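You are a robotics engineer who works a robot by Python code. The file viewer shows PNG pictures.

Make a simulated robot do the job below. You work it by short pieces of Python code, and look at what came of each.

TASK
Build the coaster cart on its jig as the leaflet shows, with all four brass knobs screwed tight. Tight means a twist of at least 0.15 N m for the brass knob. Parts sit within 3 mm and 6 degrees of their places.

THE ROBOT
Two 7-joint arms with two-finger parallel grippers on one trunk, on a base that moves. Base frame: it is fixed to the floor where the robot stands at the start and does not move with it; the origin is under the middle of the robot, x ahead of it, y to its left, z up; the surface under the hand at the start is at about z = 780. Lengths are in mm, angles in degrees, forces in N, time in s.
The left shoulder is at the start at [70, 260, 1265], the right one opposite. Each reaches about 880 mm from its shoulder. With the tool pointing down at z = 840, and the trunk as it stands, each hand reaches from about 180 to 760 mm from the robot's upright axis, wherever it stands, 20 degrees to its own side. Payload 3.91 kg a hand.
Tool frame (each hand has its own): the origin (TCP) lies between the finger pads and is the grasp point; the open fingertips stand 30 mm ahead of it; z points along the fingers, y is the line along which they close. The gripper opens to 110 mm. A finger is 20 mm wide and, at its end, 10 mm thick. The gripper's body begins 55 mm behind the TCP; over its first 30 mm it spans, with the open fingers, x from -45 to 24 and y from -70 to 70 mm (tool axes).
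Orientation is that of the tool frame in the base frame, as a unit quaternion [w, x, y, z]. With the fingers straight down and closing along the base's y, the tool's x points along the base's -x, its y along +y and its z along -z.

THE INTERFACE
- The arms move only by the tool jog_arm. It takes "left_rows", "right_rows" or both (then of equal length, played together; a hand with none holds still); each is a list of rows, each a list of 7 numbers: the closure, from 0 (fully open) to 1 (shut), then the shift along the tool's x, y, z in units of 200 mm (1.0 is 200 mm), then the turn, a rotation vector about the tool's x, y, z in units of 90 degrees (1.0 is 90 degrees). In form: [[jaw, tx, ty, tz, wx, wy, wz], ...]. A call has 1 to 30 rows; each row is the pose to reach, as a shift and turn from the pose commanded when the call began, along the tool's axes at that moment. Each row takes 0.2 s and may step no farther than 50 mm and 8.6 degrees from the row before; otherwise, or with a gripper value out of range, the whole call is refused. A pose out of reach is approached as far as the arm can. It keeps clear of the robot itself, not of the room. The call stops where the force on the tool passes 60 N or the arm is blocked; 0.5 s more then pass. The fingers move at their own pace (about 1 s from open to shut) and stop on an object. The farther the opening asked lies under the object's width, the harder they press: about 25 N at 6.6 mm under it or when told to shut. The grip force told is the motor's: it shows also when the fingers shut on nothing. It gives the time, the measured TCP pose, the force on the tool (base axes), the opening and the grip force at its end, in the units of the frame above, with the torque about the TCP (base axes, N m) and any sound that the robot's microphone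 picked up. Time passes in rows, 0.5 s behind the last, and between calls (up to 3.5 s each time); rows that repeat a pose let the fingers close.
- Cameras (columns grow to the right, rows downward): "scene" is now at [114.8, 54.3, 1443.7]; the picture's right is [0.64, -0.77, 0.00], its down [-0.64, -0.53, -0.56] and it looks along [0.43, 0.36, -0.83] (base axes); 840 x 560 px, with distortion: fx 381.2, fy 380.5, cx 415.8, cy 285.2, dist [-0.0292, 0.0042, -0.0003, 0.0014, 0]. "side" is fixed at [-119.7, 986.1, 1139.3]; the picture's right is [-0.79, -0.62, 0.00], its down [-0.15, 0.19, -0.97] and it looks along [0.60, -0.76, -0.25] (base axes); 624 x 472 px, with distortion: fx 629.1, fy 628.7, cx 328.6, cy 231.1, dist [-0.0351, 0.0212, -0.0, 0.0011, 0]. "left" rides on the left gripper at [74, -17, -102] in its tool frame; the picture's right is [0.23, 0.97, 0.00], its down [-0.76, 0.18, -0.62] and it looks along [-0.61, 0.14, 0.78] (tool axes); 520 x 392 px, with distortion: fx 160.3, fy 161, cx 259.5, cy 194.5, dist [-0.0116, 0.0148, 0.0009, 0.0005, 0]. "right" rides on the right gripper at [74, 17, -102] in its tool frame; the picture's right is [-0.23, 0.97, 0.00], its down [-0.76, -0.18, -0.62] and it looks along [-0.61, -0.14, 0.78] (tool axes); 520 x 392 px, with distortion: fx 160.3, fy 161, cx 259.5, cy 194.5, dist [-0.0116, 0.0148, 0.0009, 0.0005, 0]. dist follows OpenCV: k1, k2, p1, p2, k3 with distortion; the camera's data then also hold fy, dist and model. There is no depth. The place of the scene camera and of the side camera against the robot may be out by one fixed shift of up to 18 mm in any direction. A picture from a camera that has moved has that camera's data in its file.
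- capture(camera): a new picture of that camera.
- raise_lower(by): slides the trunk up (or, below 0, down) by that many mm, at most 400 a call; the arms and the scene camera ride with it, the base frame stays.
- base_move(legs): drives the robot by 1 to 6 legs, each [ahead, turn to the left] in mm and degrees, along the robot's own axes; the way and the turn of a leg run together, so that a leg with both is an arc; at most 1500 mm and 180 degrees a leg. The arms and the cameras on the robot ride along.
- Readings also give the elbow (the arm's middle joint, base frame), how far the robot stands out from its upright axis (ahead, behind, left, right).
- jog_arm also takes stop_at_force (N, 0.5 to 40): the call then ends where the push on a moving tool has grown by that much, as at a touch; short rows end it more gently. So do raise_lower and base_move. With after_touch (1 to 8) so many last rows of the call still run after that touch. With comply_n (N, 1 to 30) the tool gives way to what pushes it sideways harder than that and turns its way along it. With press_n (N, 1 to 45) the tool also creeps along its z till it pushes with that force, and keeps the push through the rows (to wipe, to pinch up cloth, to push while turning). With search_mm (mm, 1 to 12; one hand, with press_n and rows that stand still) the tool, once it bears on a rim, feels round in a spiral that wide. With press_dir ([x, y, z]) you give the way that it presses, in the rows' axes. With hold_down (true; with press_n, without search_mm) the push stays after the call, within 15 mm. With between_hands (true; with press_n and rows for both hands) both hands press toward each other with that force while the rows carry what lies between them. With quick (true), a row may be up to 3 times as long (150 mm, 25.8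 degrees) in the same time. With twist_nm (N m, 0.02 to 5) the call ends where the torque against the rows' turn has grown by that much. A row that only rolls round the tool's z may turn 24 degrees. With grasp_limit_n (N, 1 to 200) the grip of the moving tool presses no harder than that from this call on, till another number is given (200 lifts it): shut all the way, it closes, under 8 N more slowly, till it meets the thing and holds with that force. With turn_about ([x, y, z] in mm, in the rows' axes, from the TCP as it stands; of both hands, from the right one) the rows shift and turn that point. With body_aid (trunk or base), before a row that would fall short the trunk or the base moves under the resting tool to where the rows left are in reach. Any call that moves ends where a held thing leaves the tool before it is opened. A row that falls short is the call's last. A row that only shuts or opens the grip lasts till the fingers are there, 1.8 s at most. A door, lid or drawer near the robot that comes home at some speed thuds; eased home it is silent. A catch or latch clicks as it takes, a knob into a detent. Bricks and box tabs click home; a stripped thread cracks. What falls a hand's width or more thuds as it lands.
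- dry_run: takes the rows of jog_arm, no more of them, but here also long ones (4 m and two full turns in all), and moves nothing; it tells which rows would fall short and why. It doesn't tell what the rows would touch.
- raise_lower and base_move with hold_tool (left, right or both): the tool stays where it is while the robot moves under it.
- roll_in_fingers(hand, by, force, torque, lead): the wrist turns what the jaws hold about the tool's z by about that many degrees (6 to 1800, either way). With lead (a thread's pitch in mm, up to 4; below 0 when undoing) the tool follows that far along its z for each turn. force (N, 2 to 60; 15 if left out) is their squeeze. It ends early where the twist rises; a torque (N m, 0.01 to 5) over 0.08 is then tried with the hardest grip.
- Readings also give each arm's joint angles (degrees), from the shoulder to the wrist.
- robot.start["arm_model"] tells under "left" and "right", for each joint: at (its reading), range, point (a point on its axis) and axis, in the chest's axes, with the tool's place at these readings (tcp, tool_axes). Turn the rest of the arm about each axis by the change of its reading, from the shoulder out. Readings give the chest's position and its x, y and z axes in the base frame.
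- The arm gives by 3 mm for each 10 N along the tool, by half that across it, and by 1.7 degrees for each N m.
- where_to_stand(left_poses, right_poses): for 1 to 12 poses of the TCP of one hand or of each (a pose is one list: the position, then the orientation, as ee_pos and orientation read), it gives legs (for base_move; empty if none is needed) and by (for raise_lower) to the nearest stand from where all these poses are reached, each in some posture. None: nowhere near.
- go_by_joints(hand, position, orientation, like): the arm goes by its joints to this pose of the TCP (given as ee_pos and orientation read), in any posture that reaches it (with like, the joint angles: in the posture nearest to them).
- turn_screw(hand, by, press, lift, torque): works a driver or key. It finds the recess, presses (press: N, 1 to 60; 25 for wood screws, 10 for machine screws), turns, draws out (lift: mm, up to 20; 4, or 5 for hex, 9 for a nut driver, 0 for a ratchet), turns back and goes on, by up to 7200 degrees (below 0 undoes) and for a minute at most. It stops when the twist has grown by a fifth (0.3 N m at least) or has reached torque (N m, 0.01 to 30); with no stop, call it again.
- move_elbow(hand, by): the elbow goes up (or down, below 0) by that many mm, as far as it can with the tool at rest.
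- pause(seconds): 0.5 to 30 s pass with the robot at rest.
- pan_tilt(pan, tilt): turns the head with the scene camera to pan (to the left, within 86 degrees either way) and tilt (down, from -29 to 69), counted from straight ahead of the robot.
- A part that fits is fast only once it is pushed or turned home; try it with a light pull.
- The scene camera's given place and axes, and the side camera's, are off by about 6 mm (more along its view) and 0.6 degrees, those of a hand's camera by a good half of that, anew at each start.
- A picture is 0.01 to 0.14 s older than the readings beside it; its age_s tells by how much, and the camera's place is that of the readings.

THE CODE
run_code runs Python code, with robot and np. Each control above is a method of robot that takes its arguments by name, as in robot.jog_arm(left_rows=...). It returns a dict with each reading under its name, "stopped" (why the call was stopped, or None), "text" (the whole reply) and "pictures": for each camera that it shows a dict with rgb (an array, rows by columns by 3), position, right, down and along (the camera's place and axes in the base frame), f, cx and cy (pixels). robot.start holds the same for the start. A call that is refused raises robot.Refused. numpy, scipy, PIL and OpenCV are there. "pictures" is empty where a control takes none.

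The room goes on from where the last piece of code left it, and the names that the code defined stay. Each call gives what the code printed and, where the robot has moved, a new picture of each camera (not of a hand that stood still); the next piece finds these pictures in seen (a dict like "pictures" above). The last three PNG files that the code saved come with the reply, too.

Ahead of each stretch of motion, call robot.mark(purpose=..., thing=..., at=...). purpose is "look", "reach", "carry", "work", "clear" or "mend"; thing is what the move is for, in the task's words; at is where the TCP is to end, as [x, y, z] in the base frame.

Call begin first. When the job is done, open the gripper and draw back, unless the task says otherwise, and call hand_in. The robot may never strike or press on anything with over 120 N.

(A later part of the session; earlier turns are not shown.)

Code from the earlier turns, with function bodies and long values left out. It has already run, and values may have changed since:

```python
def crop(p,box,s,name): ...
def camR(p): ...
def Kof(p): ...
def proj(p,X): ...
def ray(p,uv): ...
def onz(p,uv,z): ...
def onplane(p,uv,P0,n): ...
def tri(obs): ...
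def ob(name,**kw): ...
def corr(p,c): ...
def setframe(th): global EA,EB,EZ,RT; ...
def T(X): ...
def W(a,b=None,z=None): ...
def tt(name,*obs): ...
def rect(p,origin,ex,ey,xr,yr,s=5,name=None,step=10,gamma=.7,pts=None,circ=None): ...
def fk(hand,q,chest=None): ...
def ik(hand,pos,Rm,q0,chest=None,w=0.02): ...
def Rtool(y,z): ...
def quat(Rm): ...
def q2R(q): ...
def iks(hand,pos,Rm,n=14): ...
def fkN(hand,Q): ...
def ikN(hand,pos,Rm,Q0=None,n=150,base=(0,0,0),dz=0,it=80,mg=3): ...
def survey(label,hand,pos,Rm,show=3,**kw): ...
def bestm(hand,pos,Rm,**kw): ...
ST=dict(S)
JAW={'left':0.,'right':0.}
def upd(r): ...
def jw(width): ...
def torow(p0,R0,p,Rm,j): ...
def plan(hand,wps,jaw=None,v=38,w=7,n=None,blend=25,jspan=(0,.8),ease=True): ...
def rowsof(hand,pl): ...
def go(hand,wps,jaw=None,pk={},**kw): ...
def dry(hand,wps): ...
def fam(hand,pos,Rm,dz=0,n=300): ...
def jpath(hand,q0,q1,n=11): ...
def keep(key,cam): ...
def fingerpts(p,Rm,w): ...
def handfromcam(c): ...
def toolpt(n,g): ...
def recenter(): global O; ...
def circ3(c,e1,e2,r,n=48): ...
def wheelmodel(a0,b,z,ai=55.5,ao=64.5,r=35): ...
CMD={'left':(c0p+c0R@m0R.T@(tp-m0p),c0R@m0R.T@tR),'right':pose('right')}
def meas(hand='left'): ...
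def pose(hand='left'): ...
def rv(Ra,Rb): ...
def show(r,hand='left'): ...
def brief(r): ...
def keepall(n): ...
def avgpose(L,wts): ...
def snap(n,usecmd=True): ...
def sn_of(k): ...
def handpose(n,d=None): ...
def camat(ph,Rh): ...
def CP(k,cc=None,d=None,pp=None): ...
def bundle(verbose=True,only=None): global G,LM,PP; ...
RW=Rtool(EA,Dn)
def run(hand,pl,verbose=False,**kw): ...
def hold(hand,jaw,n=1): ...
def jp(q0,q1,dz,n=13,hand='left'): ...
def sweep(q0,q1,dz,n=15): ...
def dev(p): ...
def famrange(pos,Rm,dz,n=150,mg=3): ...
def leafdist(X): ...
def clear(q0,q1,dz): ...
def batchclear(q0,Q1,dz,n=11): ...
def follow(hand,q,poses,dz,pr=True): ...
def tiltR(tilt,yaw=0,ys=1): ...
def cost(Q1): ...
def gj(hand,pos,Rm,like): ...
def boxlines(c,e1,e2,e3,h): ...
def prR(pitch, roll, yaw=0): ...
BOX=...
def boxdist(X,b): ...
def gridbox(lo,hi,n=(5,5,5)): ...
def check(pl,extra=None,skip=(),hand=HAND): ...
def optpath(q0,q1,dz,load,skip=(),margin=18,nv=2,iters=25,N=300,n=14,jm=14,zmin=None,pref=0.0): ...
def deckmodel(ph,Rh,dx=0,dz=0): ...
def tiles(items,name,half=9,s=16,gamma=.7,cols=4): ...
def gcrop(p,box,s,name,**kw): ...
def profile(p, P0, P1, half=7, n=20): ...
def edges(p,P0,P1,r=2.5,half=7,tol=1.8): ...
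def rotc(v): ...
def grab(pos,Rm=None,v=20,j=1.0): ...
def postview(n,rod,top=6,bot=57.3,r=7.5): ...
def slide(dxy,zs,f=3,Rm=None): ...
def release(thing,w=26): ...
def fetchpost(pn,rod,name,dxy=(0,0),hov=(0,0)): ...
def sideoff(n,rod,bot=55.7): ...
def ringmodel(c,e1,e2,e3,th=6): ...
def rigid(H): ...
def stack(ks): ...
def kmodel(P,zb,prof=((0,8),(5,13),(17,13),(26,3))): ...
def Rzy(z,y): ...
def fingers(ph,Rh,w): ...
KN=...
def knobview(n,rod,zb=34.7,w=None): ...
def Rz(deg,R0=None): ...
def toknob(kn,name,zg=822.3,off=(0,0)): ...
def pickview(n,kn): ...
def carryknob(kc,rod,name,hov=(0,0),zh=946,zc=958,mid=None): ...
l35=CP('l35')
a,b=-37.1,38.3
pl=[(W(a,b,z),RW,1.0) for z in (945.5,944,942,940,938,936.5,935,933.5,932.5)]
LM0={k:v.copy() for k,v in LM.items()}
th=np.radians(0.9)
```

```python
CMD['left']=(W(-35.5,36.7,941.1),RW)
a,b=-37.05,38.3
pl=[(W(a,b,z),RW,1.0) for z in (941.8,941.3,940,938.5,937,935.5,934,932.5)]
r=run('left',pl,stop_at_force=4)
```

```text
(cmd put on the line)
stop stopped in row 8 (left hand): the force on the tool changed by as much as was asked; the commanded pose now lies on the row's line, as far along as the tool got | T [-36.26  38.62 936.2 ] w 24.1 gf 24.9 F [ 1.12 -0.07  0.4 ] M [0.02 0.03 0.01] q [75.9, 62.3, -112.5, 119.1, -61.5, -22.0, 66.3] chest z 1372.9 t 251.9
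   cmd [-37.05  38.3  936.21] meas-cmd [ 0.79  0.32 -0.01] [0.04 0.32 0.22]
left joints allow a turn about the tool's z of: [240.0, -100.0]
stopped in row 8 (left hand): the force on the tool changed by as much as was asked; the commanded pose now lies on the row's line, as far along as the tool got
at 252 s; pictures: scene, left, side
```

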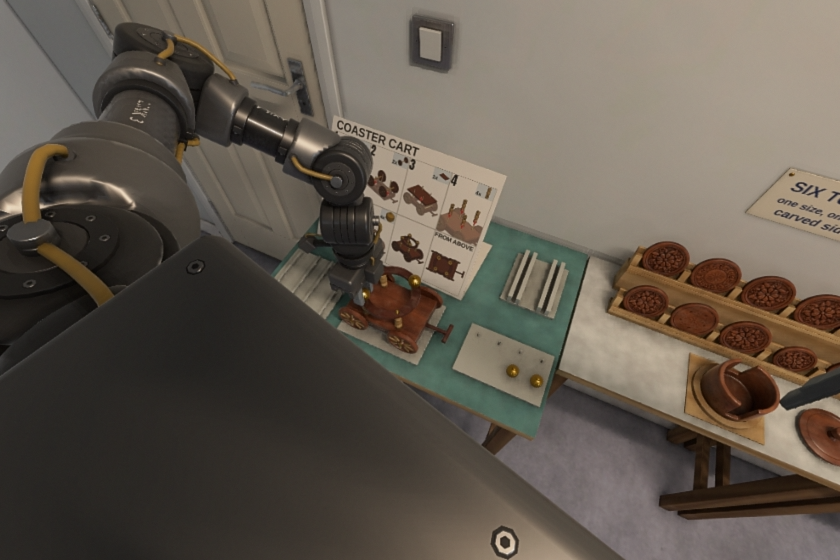

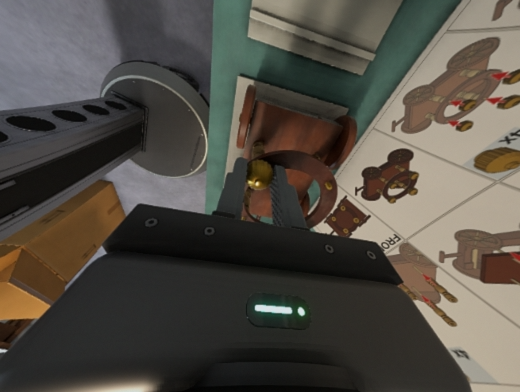

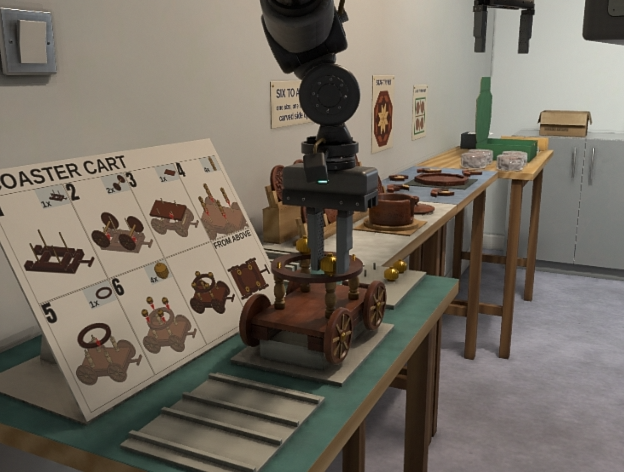

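```python
snap(37)
def screw(name,by=1800):
    robot.mark(purpose='work',thing=name,at=list(CMD['left'][0]-3.2*EZ))
    r=upd(robot.roll_in_fingers(hand='left',by=by,force=15,torque=0.22,lead=0.8))
    pm,Rm_=meas();M=RW.T@Rm_;ang=np.degrees(np.arctan2(M[1,0],M[0,0]))
    p=(pm+fk('left',ST['left_joint angles'],ST['chest position'])[0])/2
    CMD['left']=(np.r_[CMD['left'][0][:2],p[2]],Rz(ang));JAW['left']=jw(ST['left_gripper_width'])
    show(r);print(brief(r),'\nangle',ang);return r
r=screw('second brass knob')
```

```text
ee,cam,fk - cmd: [[0.8, 0.3, -0.0], [1.2, 1.9, 0.4], [-0.9, 0.6, 0.0]] [[0.04, 0.32, 0.22], [-0.01, 0.21, 0.0], [0.05, 0.12, 0.07]]
stop None | T [-36.33  38.74 932.5 ] w 38.1 gf 0.0 F [-0.34 -0.12 -1.  ] M [-0.03  0.01  0.01] q [43.1, 61.9, -66.0, 117.6, -82.8, -27.0, -157.3] chest z 1372.6 t 309.9
   cmd [-37.05  38.3  932.76] meas-cmd [ 0.72  0.44 -0.26] [ 0.29 -0.15  0.  ]
    left_mean force [-0.17, 0.13, 0.25]
    right_mean force [-0.22, -0.09, 0.07]
left_mean force: [-0.17, 0.13, 0.25]
fingers rolled: 1120.0
strokes: 7 
angle -139.43477644933782
at 310 s; pictures: scene, left, side
```

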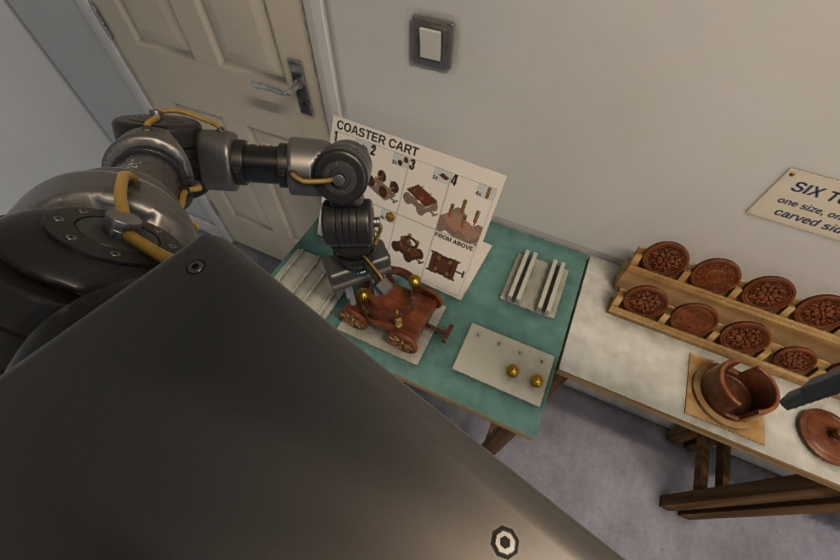

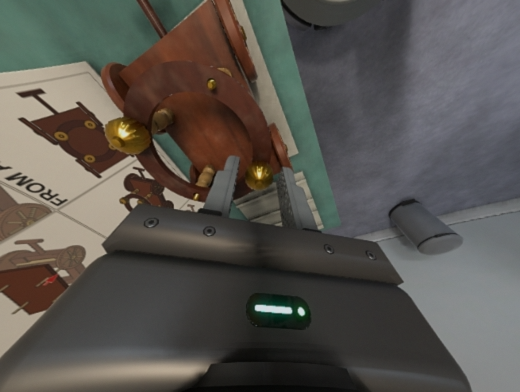

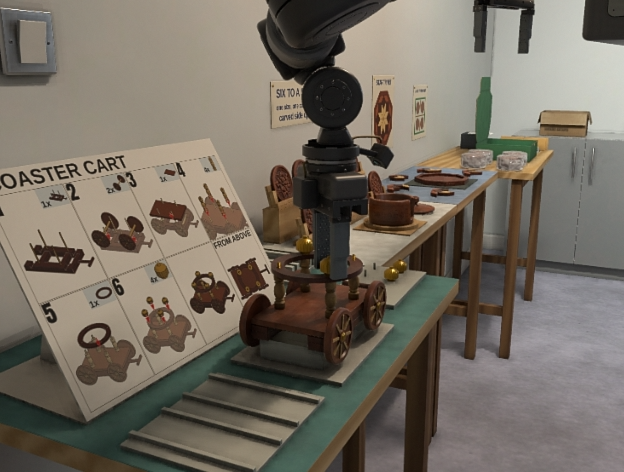

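```python
snap(38,usecmd=False)
r=screw('second brass knob',by=720)
```

```text
ee,cam,fk - cmd: [[0.7, 0.4, -0.3], [-2.0, -1.4, 0.7], [-0.6, 0.1, 0.3]] [[0.29, -0.15, 0.0], [0.39, -0.14, 0.23], [0.37, -0.22, 0.07]]
stop the twist at the wrist rose to the torque asked for | T [-36.09  39.29 931.9 ] w 39.0 gf 0.1 F [ 0.02  1.33 -0.1 ] M [-0.04 -0.02 -0.02] q [39.7, 61.3, -61.1, 117.0, -84.7, -27.1, 15.0] chest z 1372.6 t 349.4
   cmd [-37.05  38.3  931.83] meas-cmd [0.96 0.99 0.07] [-0.03  0.11 -0.  ]
    left_mean force [-0.36, 0.24, -0.13]
    right_mean force [0.07, -0.07, -0.11]
left_mean force: [-0.36, 0.24, -0.13]
fingers rolled: 353.0
strokes: 5
stopped: the twist at the wrist rose to the torque asked for 
angle 47.288148578900056
at 349 s; pictures: scene, left, side
```

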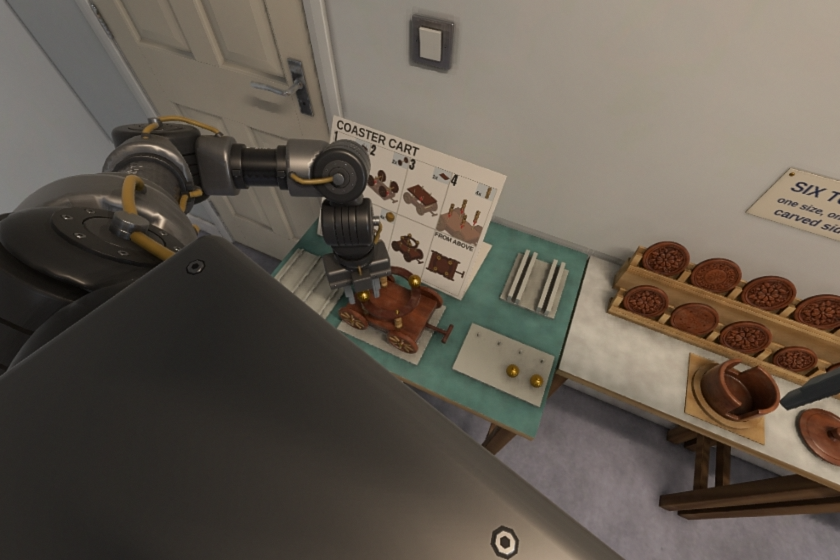

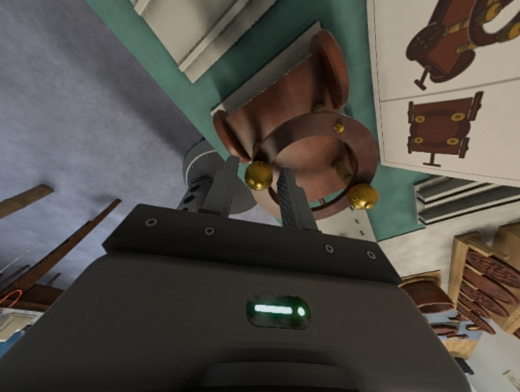

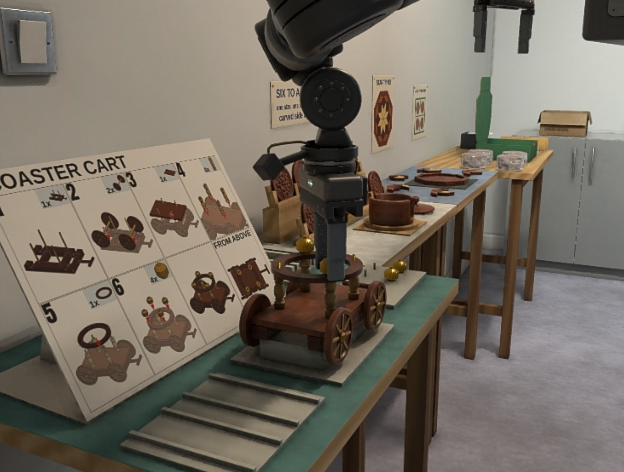

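```python
snap(39,usecmd=False);ph,_=handpose('39');print(T(ph))
CMD['left']=((ph+CMD['left'][0])/2,CMD['left'][1])
BOX['kNL']=([-51,25,899],[-24,52,927])
pl=toknob('k3','third brass knob');print(len(pl));check(pl,skip=('knobs',))
d=robot.dry_run(left_rows=rowsof('left',pl))['text'];print(d)
if 'every row' in d: r=run('left',pl)
```

```text
ee,cam,fk - cmd: [[1.0, 1.0, 0.1], [3.2, 1.2, 0.8], [-0.7, 0.5, -0.1]] [[-0.03, 0.11, -0.0], [-0.07, 0.19, 0.33], [0.04, 0.13, 0.11]]
[-35.7   39.25 932.13]
15
[-36.  39. 947.] ['hand kNL 10']
[-36.  30. 967.] ['hand kNL 11']
[-34.  -3. 969.] ['hand kNL 13']
[-32. -37. 970.] ['hand kFR 33']
[-30. -71. 971.] ['hand ring 34']
[ -28. -104.  970.] ['hand ring 40']
[ -25. -137.  962.] ['hand ring 61']
[ -22. -170.  952.] ['hand cart 56']
[ -20. -202.  943.] ['hand cart 60']
[ -17. -235.  934.] ['hand cart 80']
[ -15. -259.  914.] ['hand table 98']
[ -12. -278.  886.] ['hand table 70']
[ -11. -287.  855.] ['hand table 39']
[ -11. -287.  832.] ['hand table 16']
[ -11. -287.  822.] ['hand table 6']
every row is in reach
stop None | T [  -9.49 -285.74  821.5 ] w 39.0 gf 0.1 F [-0.63 -0.05 -0.1 ] M [ 0.   -0.02 -0.04] q [65.9, 7.5, -112.7, 76.0, -59.3, -16.9, 82.3] chest z 1373.0 t 352.7
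   cmd [ -11.1 -286.5  822.3] meas-cmd [ 1.61  0.76 -0.8 ] [-0.12  0.34 -0.1 ]
at 353 s; pictures: scene, left, side
```

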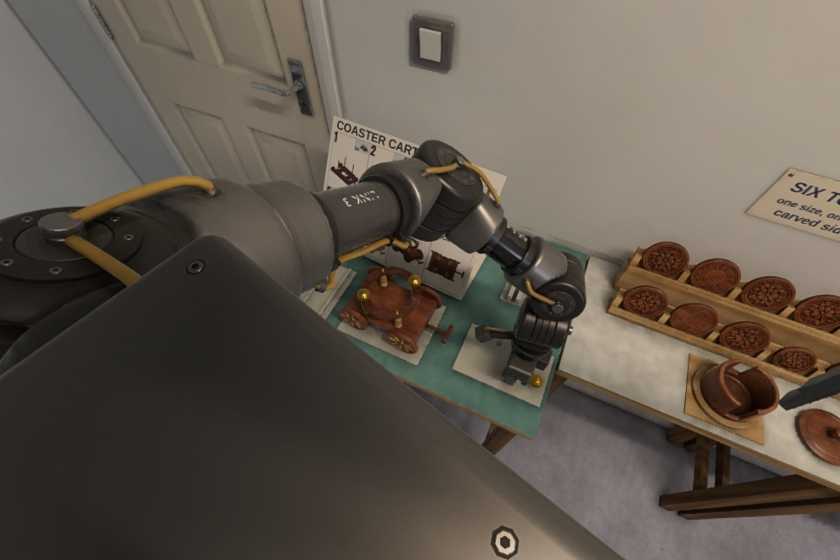

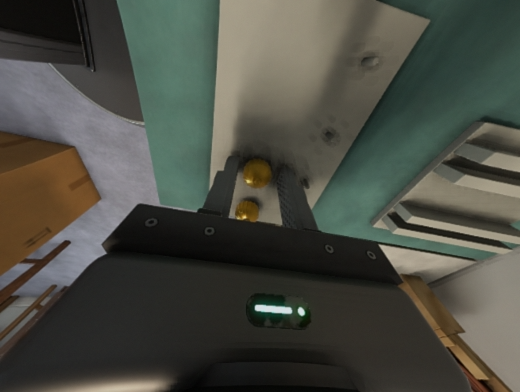

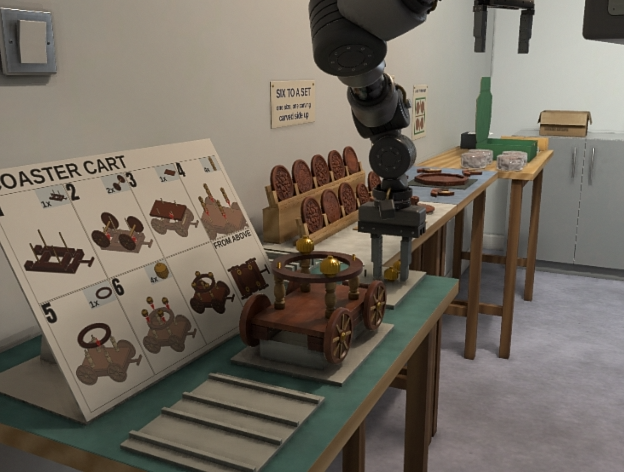

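```python
snap(40,usecmd=False);pickview(40,'k3');d40=CP('sd40')
gcrop(d40,(265,228,370,295),11,'c.png',gamma=.6,pts=[LM['FLt'],LM['NRt']])
```

```text
ee,cam,fk - cmd: [[1.6, 0.8, -0.8], [2.9, 0.4, 0.7], [1.6, -1.1, -1.1]] [[-0.12, 0.34, -0.1], [-0.21, 0.3, 0.08], [-0.04, 0.28, -0.09]]
hand [  -9.03 -286.37  821.98] knob [ -11.1  -286.5   799.12]
at 353 s; pictures: a.png, c.png
```

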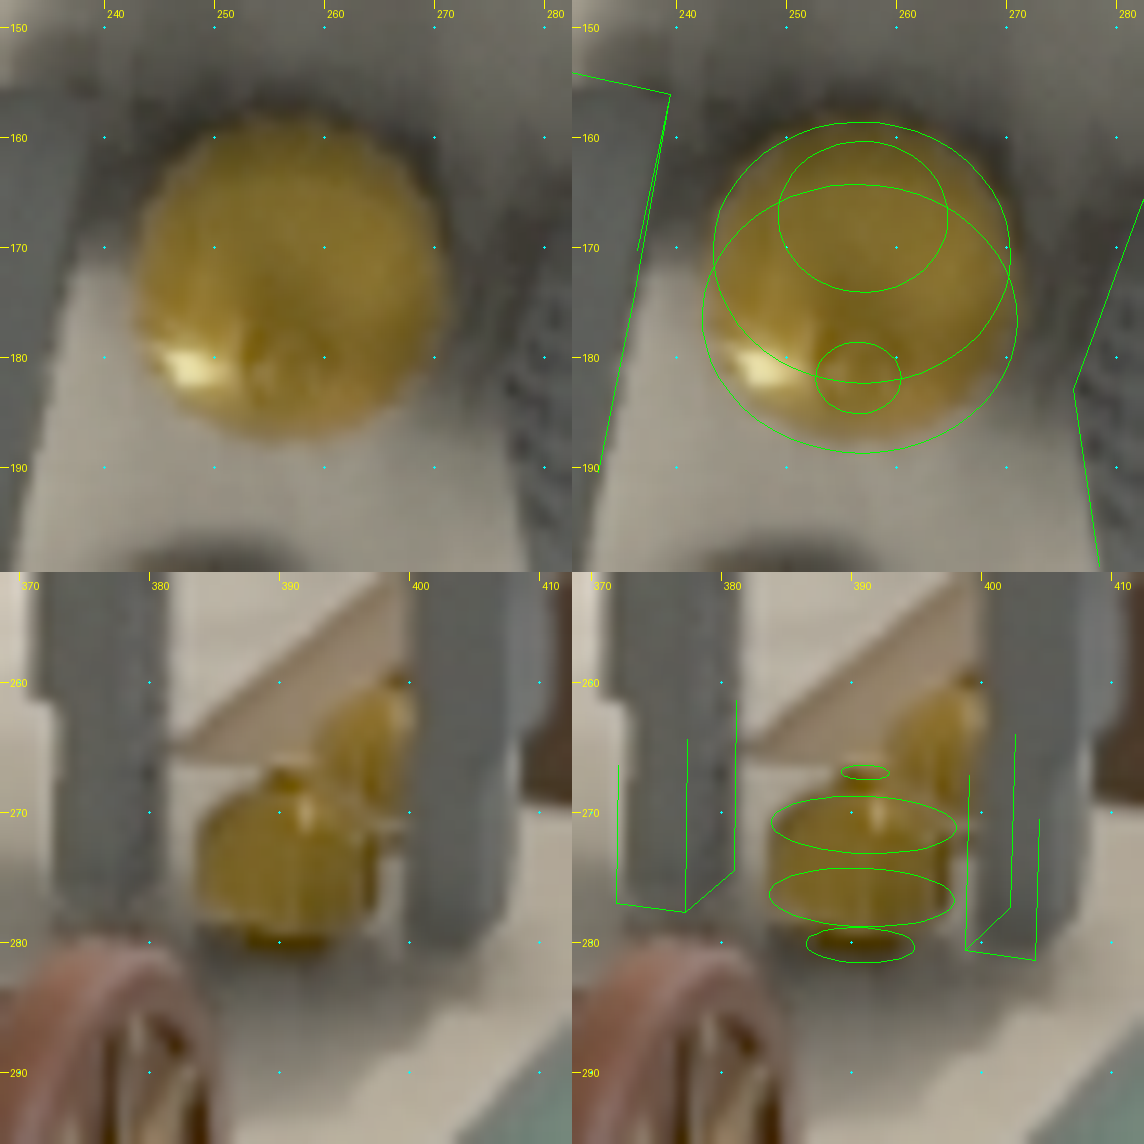

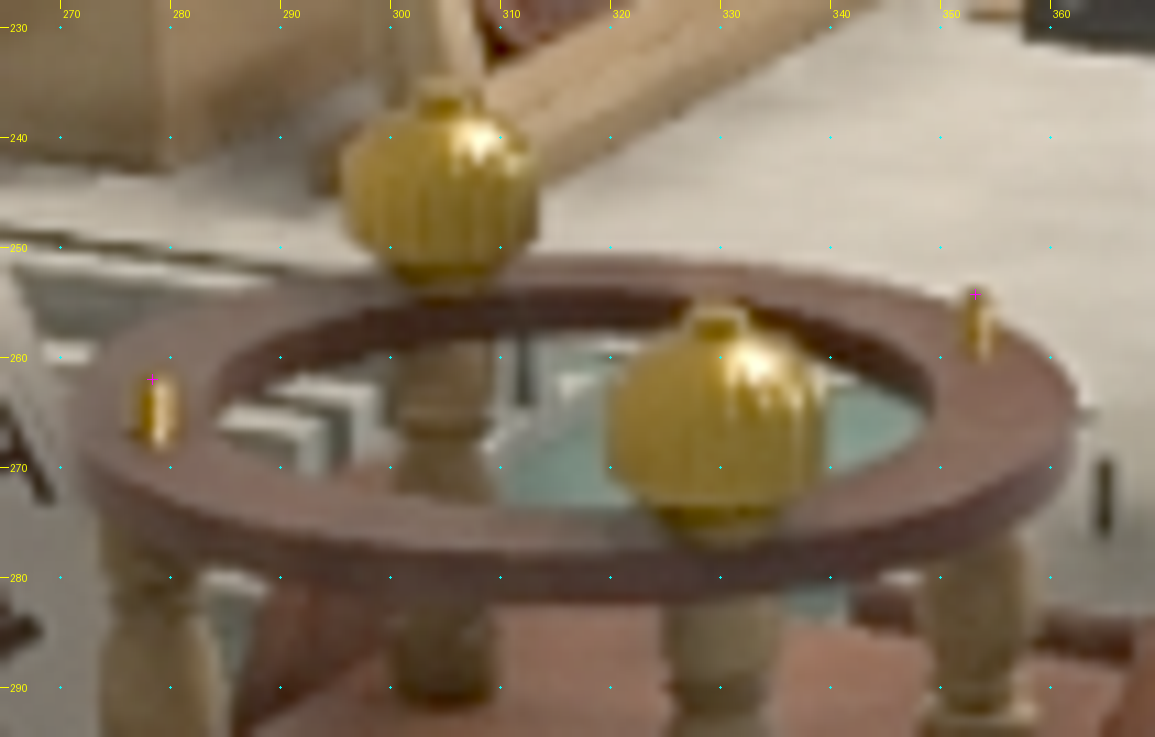

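```python
CMD['left']=(W(-9.5,-286.9,822.0),RW)
k3=T(LM['k3'])
robot.mark(purpose='reach',thing='third brass knob',at=list(W(k3[0],k3[1],822.3)))
r=run('left',[(W(k3[0],k3[1],822.3),RW,jw(38)),(W(k3[0],k3[1],822.3),RW,1.0)])
if not r['stopped'] and 22<ST['left_gripper_width']<28:
    pl=carryknob(k3,'FL','third brass knob',zc=973,mid=12)
    check(pl,KN,skip=('knobs',))
    d=robot.dry_run(left_rows=rowsof('left',pl))['text'];print(d)
    if 'every row' in d: r=run('left',pl)
```

```text
stop None | T [ -11.5  -286.38  822.7 ] w 23.7 gf 25.1 F [-0.19 -0.78  0.  ] M [0.03 0.   0.04] q [65.8, 7.7, -112.7, 76.7, -59.3, -17.3, 82.7] chest z 1372.9 t 353.4
   cmd [ -11.1 -286.5  822.3] meas-cmd [-0.4   0.12  0.4 ] [-0.12  0.34 -0.1 ]
[ -11. -287.  838.] ['hand table 22', 'load table 18']
[ -10. -282.  866.] ['hand table 50', 'load table 46']
[  -7. -255.  886.] ['hand table 70', 'load table 66']
[  -2. -226.  906.] ['hand cart 66', 'load cart 64']
[   2. -197.  925.] ['hand cart 47', 'load cart 45']
[   6. -168.  945.] ['hand cart 49', 'load cart 48']
[  10. -139.  964.] ['hand cart 68', 'load cart 64']
[  15. -106.  973.] ['hand kFR 48', 'load kFR 47']
[ 21. -72. 974.] ['hand kFR 20', 'load kFR 20']
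[ 26. -37. 974.] ['hand kFR 17', 'load kFR 13']
[ 32.  -2. 975.] ['hand kFR 22', 'load kFR 21']
[ 37.  31. 973.] ['hand rods 36', 'load rods 32']
[ 38.  37. 957.] ['hand rods 20', 'load rods 16']
[ 38.  37. 946.] ['hand rods 9', 'load rods 5']
every row is in reach
stop None | T [ 38.12  36.27 943.5 ] w 23.6 gf 25.2 F [ 0.05 -0.63  0.5 ] M [ 0.   -0.03  0.  ] q [78.4, 58.0, -109.5, 105.8, -63.1, -13.7, 59.8] chest z 1373.0 t 356.7
   cmd [ 38.34  37.16 946.  ] meas-cmd [-0.22 -0.89 -2.5 ] [-0.09 -0.07  0.38]
at 357 s; pictures: scene, left, side
```

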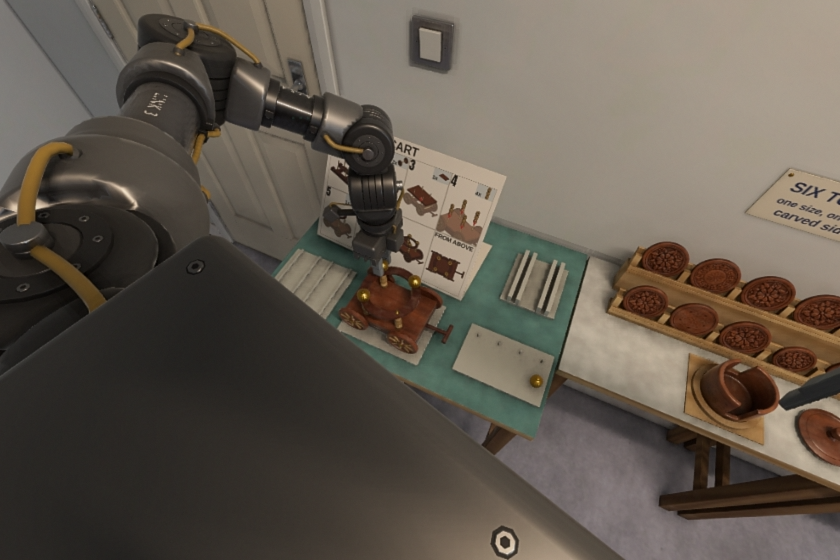

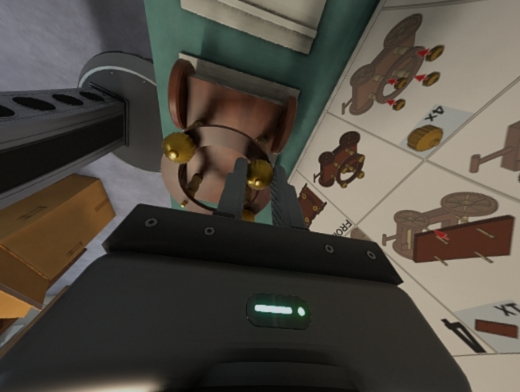

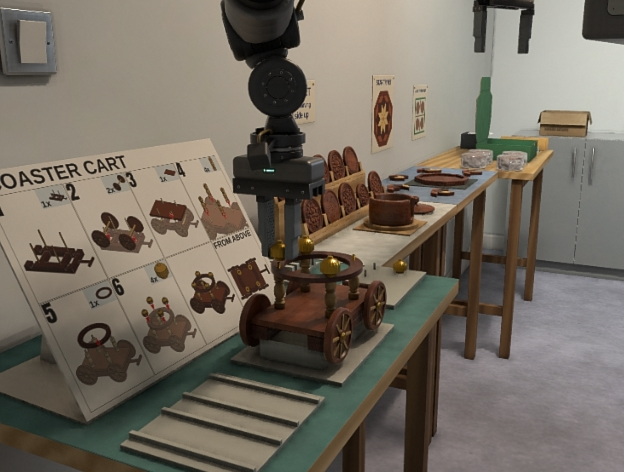

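```python
snap(41,usecmd=False);knobview(41,'FL',zb=35.2)
l41=CP('l41')
prof=((0,7.5),(7,12.7),(17.5,12.7),(25,3.3))
gcrop(l41,(150,45,310,230),6,'c.png',gamma=.6,lines=[circ3(W(0,0,898.6),EA,EB,62),circ3(W(0,0,898.6),EA,EB,45)]+kmodel(LM['NLt'],898,prof),pts=[LM[k] for k in('JNL','JFL','NRt')])
```

```text
ee,cam,fk - cmd: [[-0.2, -0.9, -2.5], [0.8, -2.3, -1.6], [-1.9, -1.7, -3.0]] [[-0.09, -0.07, 0.38], [-0.0, -0.05, 0.47], [0.1, -0.07, 0.43]]
hand [ 38.04  35.54 943.7 ] model knob bottom - rod tip [-0.26 -1.63  2.13]
at 357 s; pictures: a.png, b.png, c.png
```

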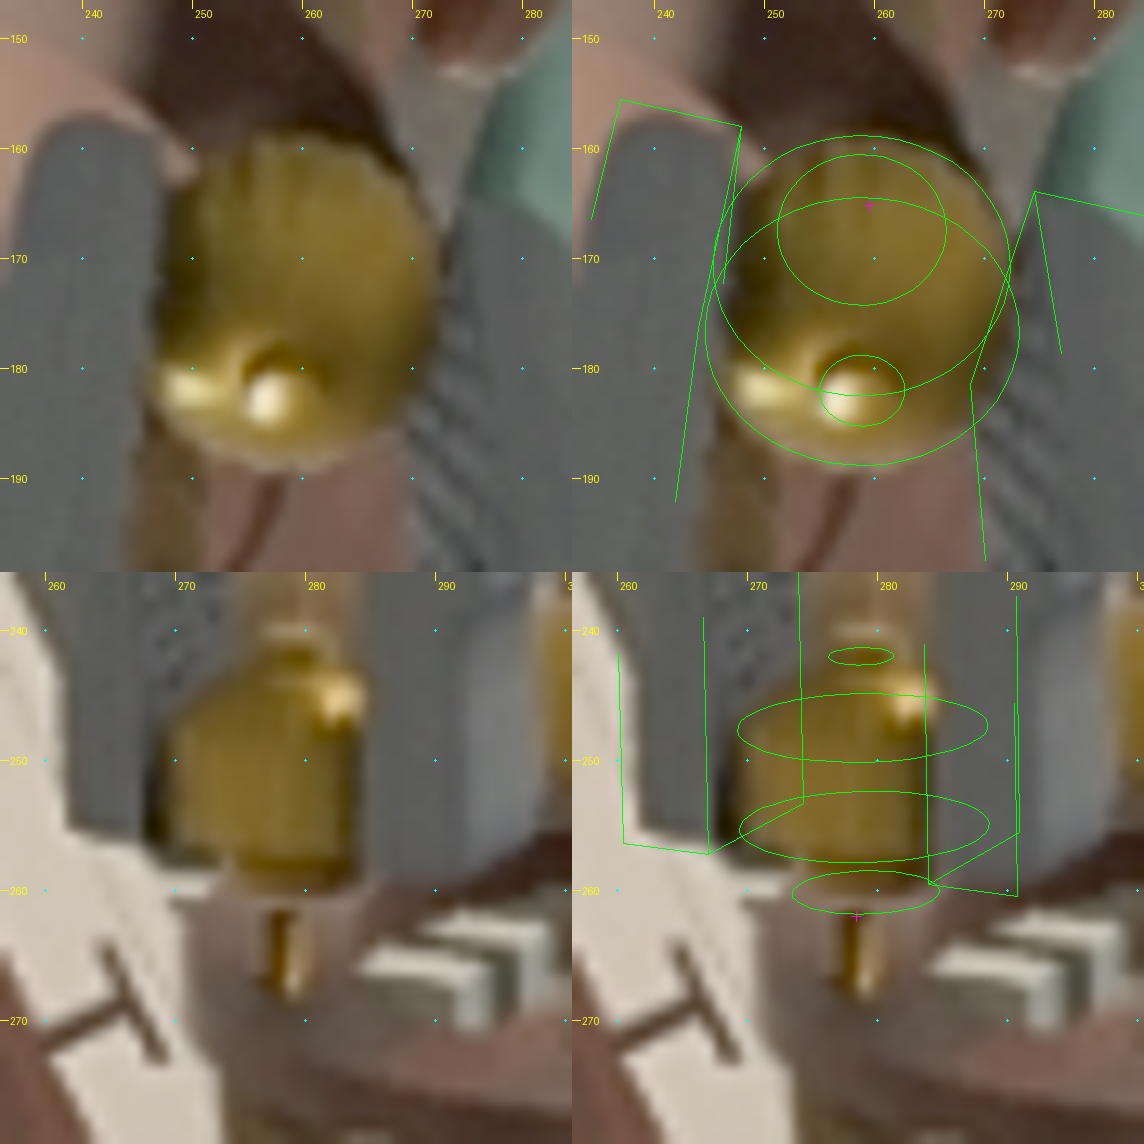

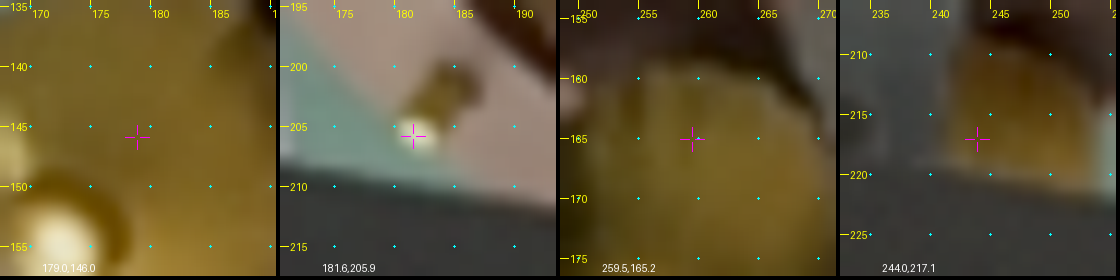

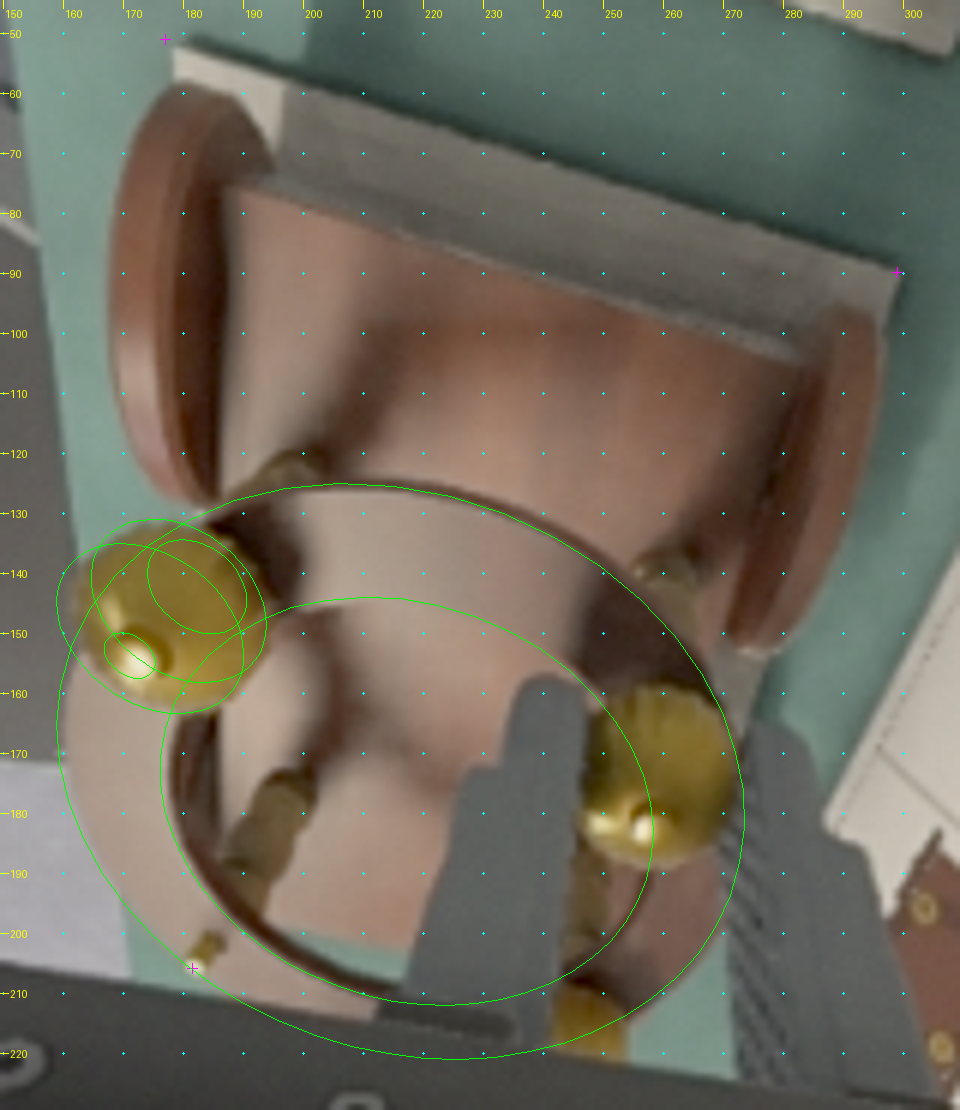

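```python
t=T(LM['FLt']);CMD['left']=(W(t[0]-.3,t[1]-1.1,943.7),RW)
pl=[(W(t[0],t[1],z),RW,1.0) for z in (943.2,942,940.5,939,937.5,936,934.5,933,932)]
r=run('left',pl,stop_at_force=4)
```

```text
(cmd put on the line)
stop stopped in row 6 (left hand): the force on the tool changed by as much as was asked; the commanded pose now lies on the row's line, as far along as the tool got | T [ 35.68  38.1  940.5 ] w 23.6 gf 24.9 F [-1.02 -0.37  0.6 ] M [0.   0.01 0.01] q [79.1, 58.1, -111.3, 105.6, -61.6, -13.5, 59.3] chest z 1373.2 t 358.5
   cmd [ 38.34  37.16 940.45] meas-cmd [-2.66  0.94  0.05] [ 0.07 -0.09  0.54]
left joints allow a turn about the tool's z of: [230.0, -110.0]
stopped in row 6 (left hand): the force on the tool changed by as much as was asked; the commanded pose now lies on the row's line, as far along as the tool got
at 358 s; pictures: scene, left, side
```

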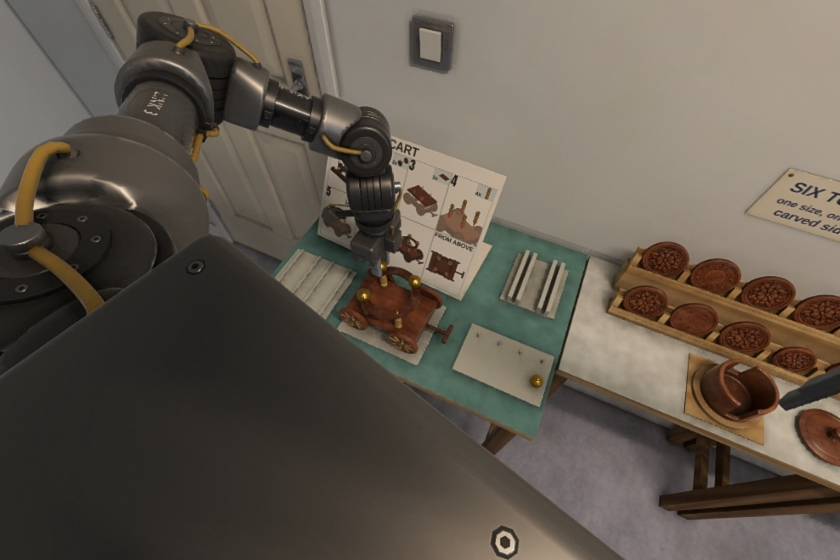

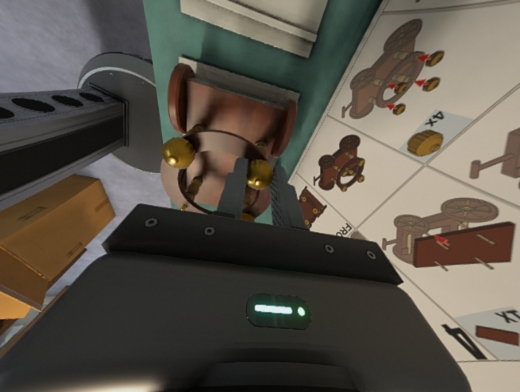

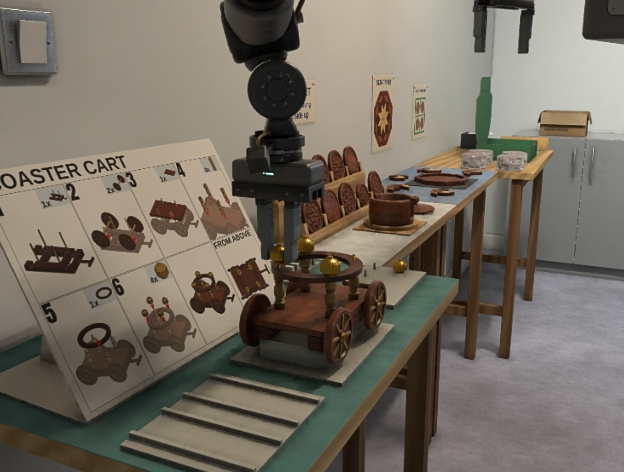

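```python
snap(42,usecmd=False);knobview(42,'FL',zb=34.3)
l42=CP('l42')
gcrop(l42,(150,45,310,230),6,'c.png',gamma=.6,lines=[circ3(W(0,0,898.6),EA,EB,62),circ3(W(0,0,898.6),EA,EB,45)]+kmodel(LM['NLt'],898,prof),pts=[LM[k] for k in('JNL','JFL','NRt')])
```

```text
ee,cam,fk - cmd: [[-2.7, 0.9, 0.0], [-0.9, 3.4, 1.0], [-2.3, 0.7, -0.0]] [[0.07, -0.09, 0.54], [-0.04, -0.17, 0.53], [-0.05, -0.12, 0.37]]
hand [ 36.41  38.94 940.81] model knob bottom - rod tip [-1.85  1.78  0.13]
at 358 s; pictures: a.png, b.png, c.png
```

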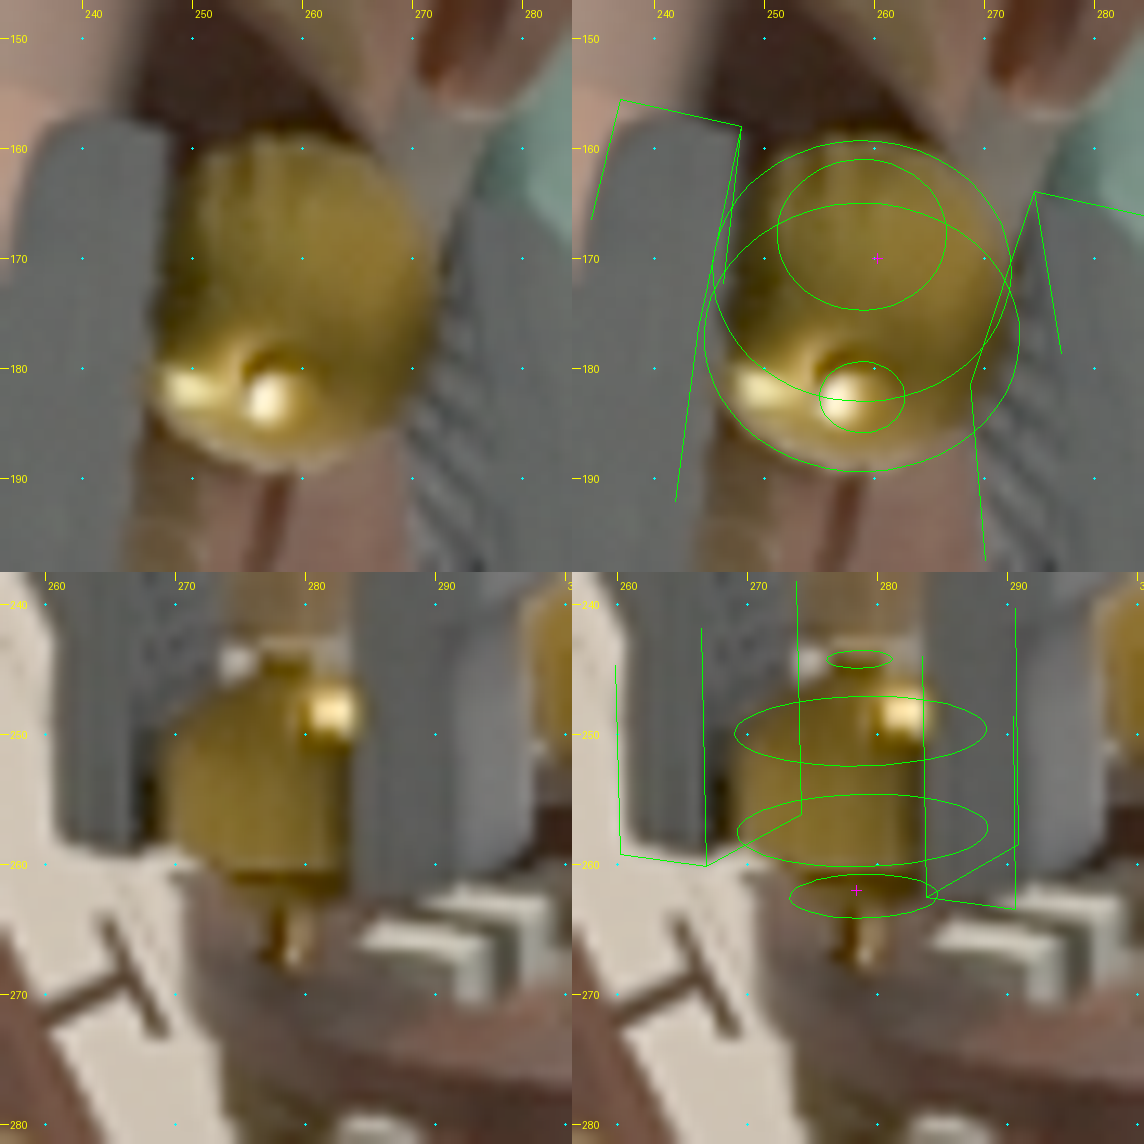

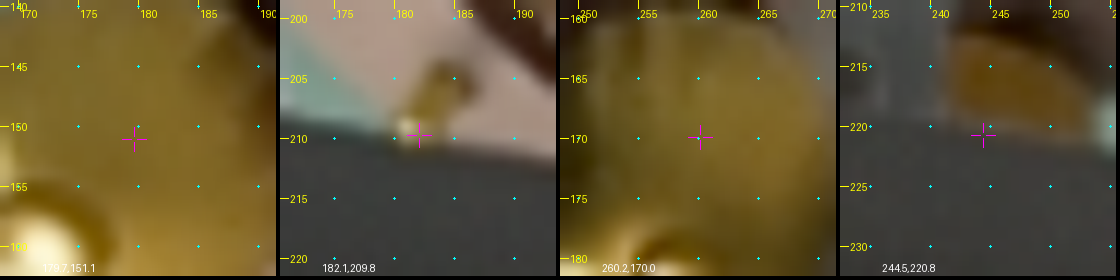

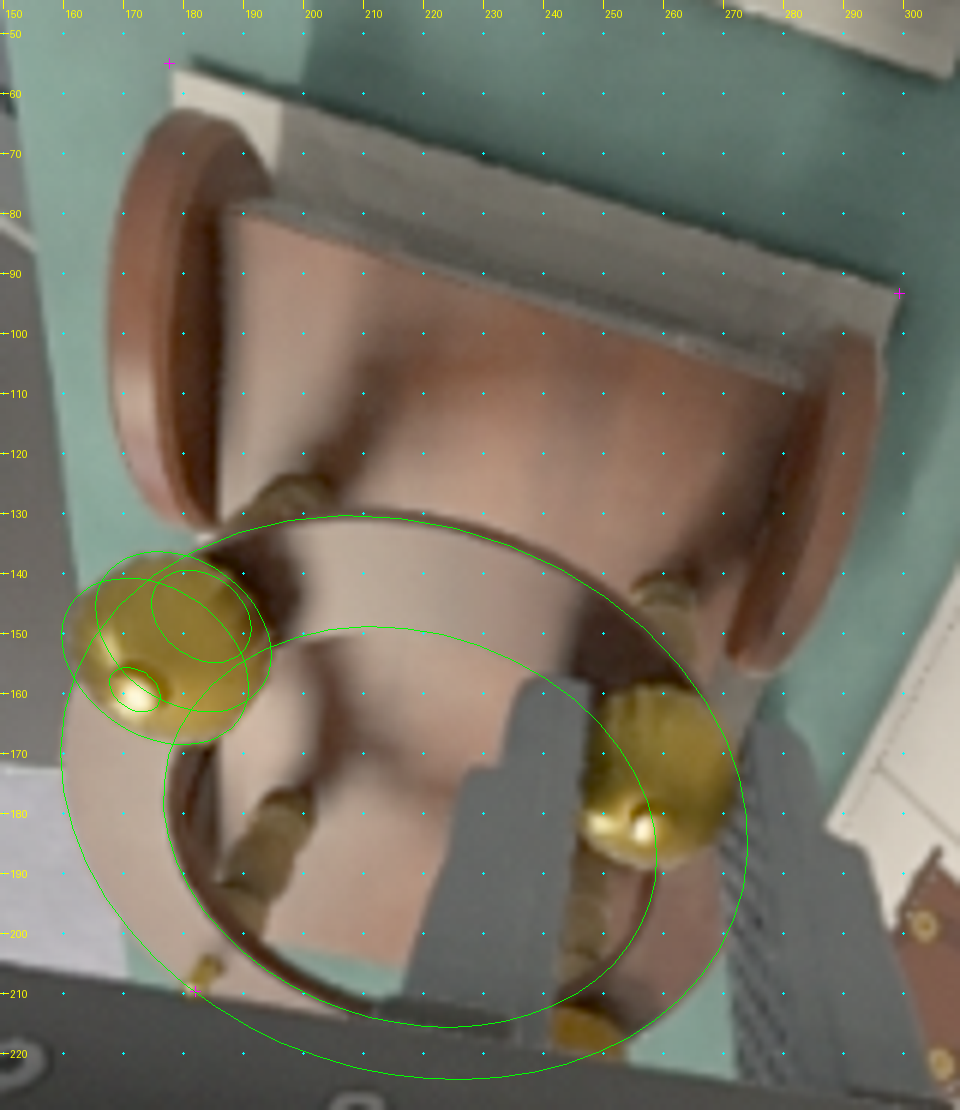

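```python
CMD['left']=(W(t[0]-.9,t[1]+1.8,940.8),RW)
pl=[(W(t[0],t[1],z),RW,1.0) for z in (941.4,940.9,939.7,938.3,937,935.5,934,932.5,931.5)]
r=run('left',pl,stop_at_force=4)
```

```text
(cmd put on the line)
stop stopped in row 9 (left hand): the force on the tool changed by as much as was asked; the commanded pose now lies on the row's line, as far along as the tool got | T [ 38.84  36.71 936.4 ] w 23.6 gf 24.9 F [ 0.68  0.66 -0.2 ] M [-0.02  0.08  0.  ] q [76.7, 57.6, -108.8, 104.1, -62.2, -13.9, 58.4] chest z 1375.4 t 360.8
   cmd [ 38.34  37.16 936.13] meas-cmd [ 0.5  -0.45  0.27] [0.   0.   0.54]
left joints allow a turn about the tool's z of: [230.0, -110.0]
stopped in row 9 (left hand): the force on the tool changed by as much as was asked; the commanded pose now lies on the row's line, as far along as the tool got
at 361 s; pictures: scene, left, side
```

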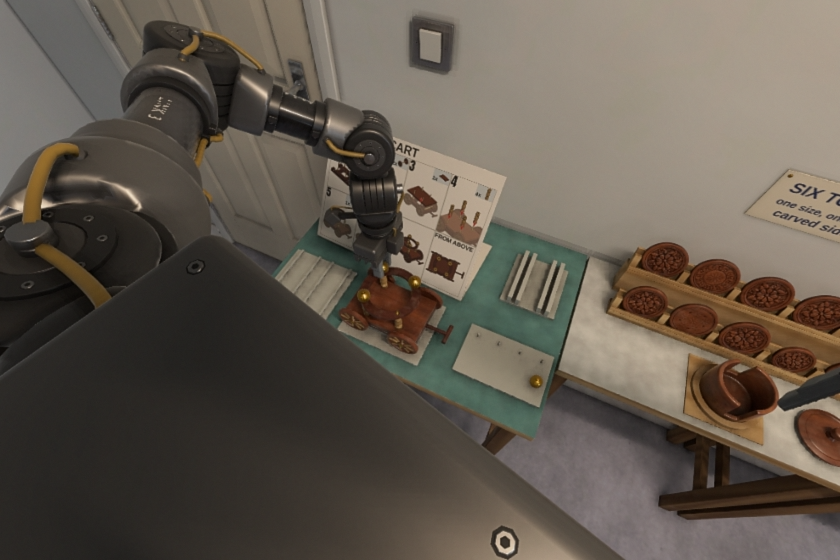

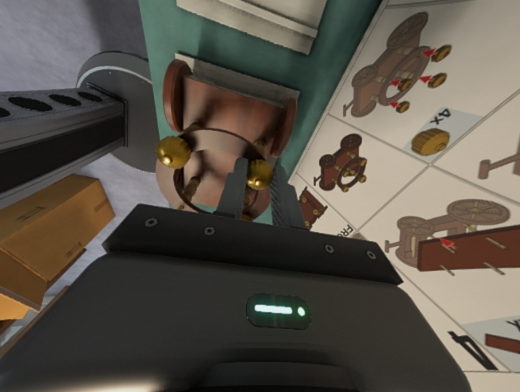

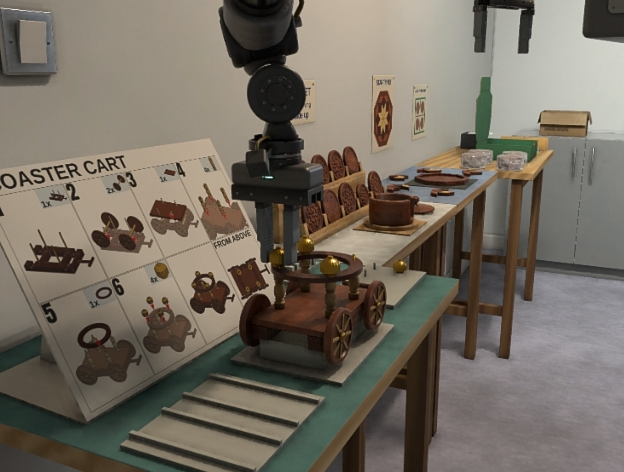

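```python
snap(43,usecmd=False);knobview(43,'FL',zb=34.3)
```

```text
ee,cam,fk - cmd: [[0.5, -0.5, 0.3], [1.2, -0.5, 0.0], [-0.6, -0.8, -0.3]] [[0.0, 0.0, 0.54], [-0.01, -0.09, 0.59], [-0.01, 0.01, 0.4]]
hand [ 38.83  36.61 936.16] model knob bottom - rod tip [ 0.5  -0.55 -4.51]
at 361 s; pictures: a.png, b.png
```

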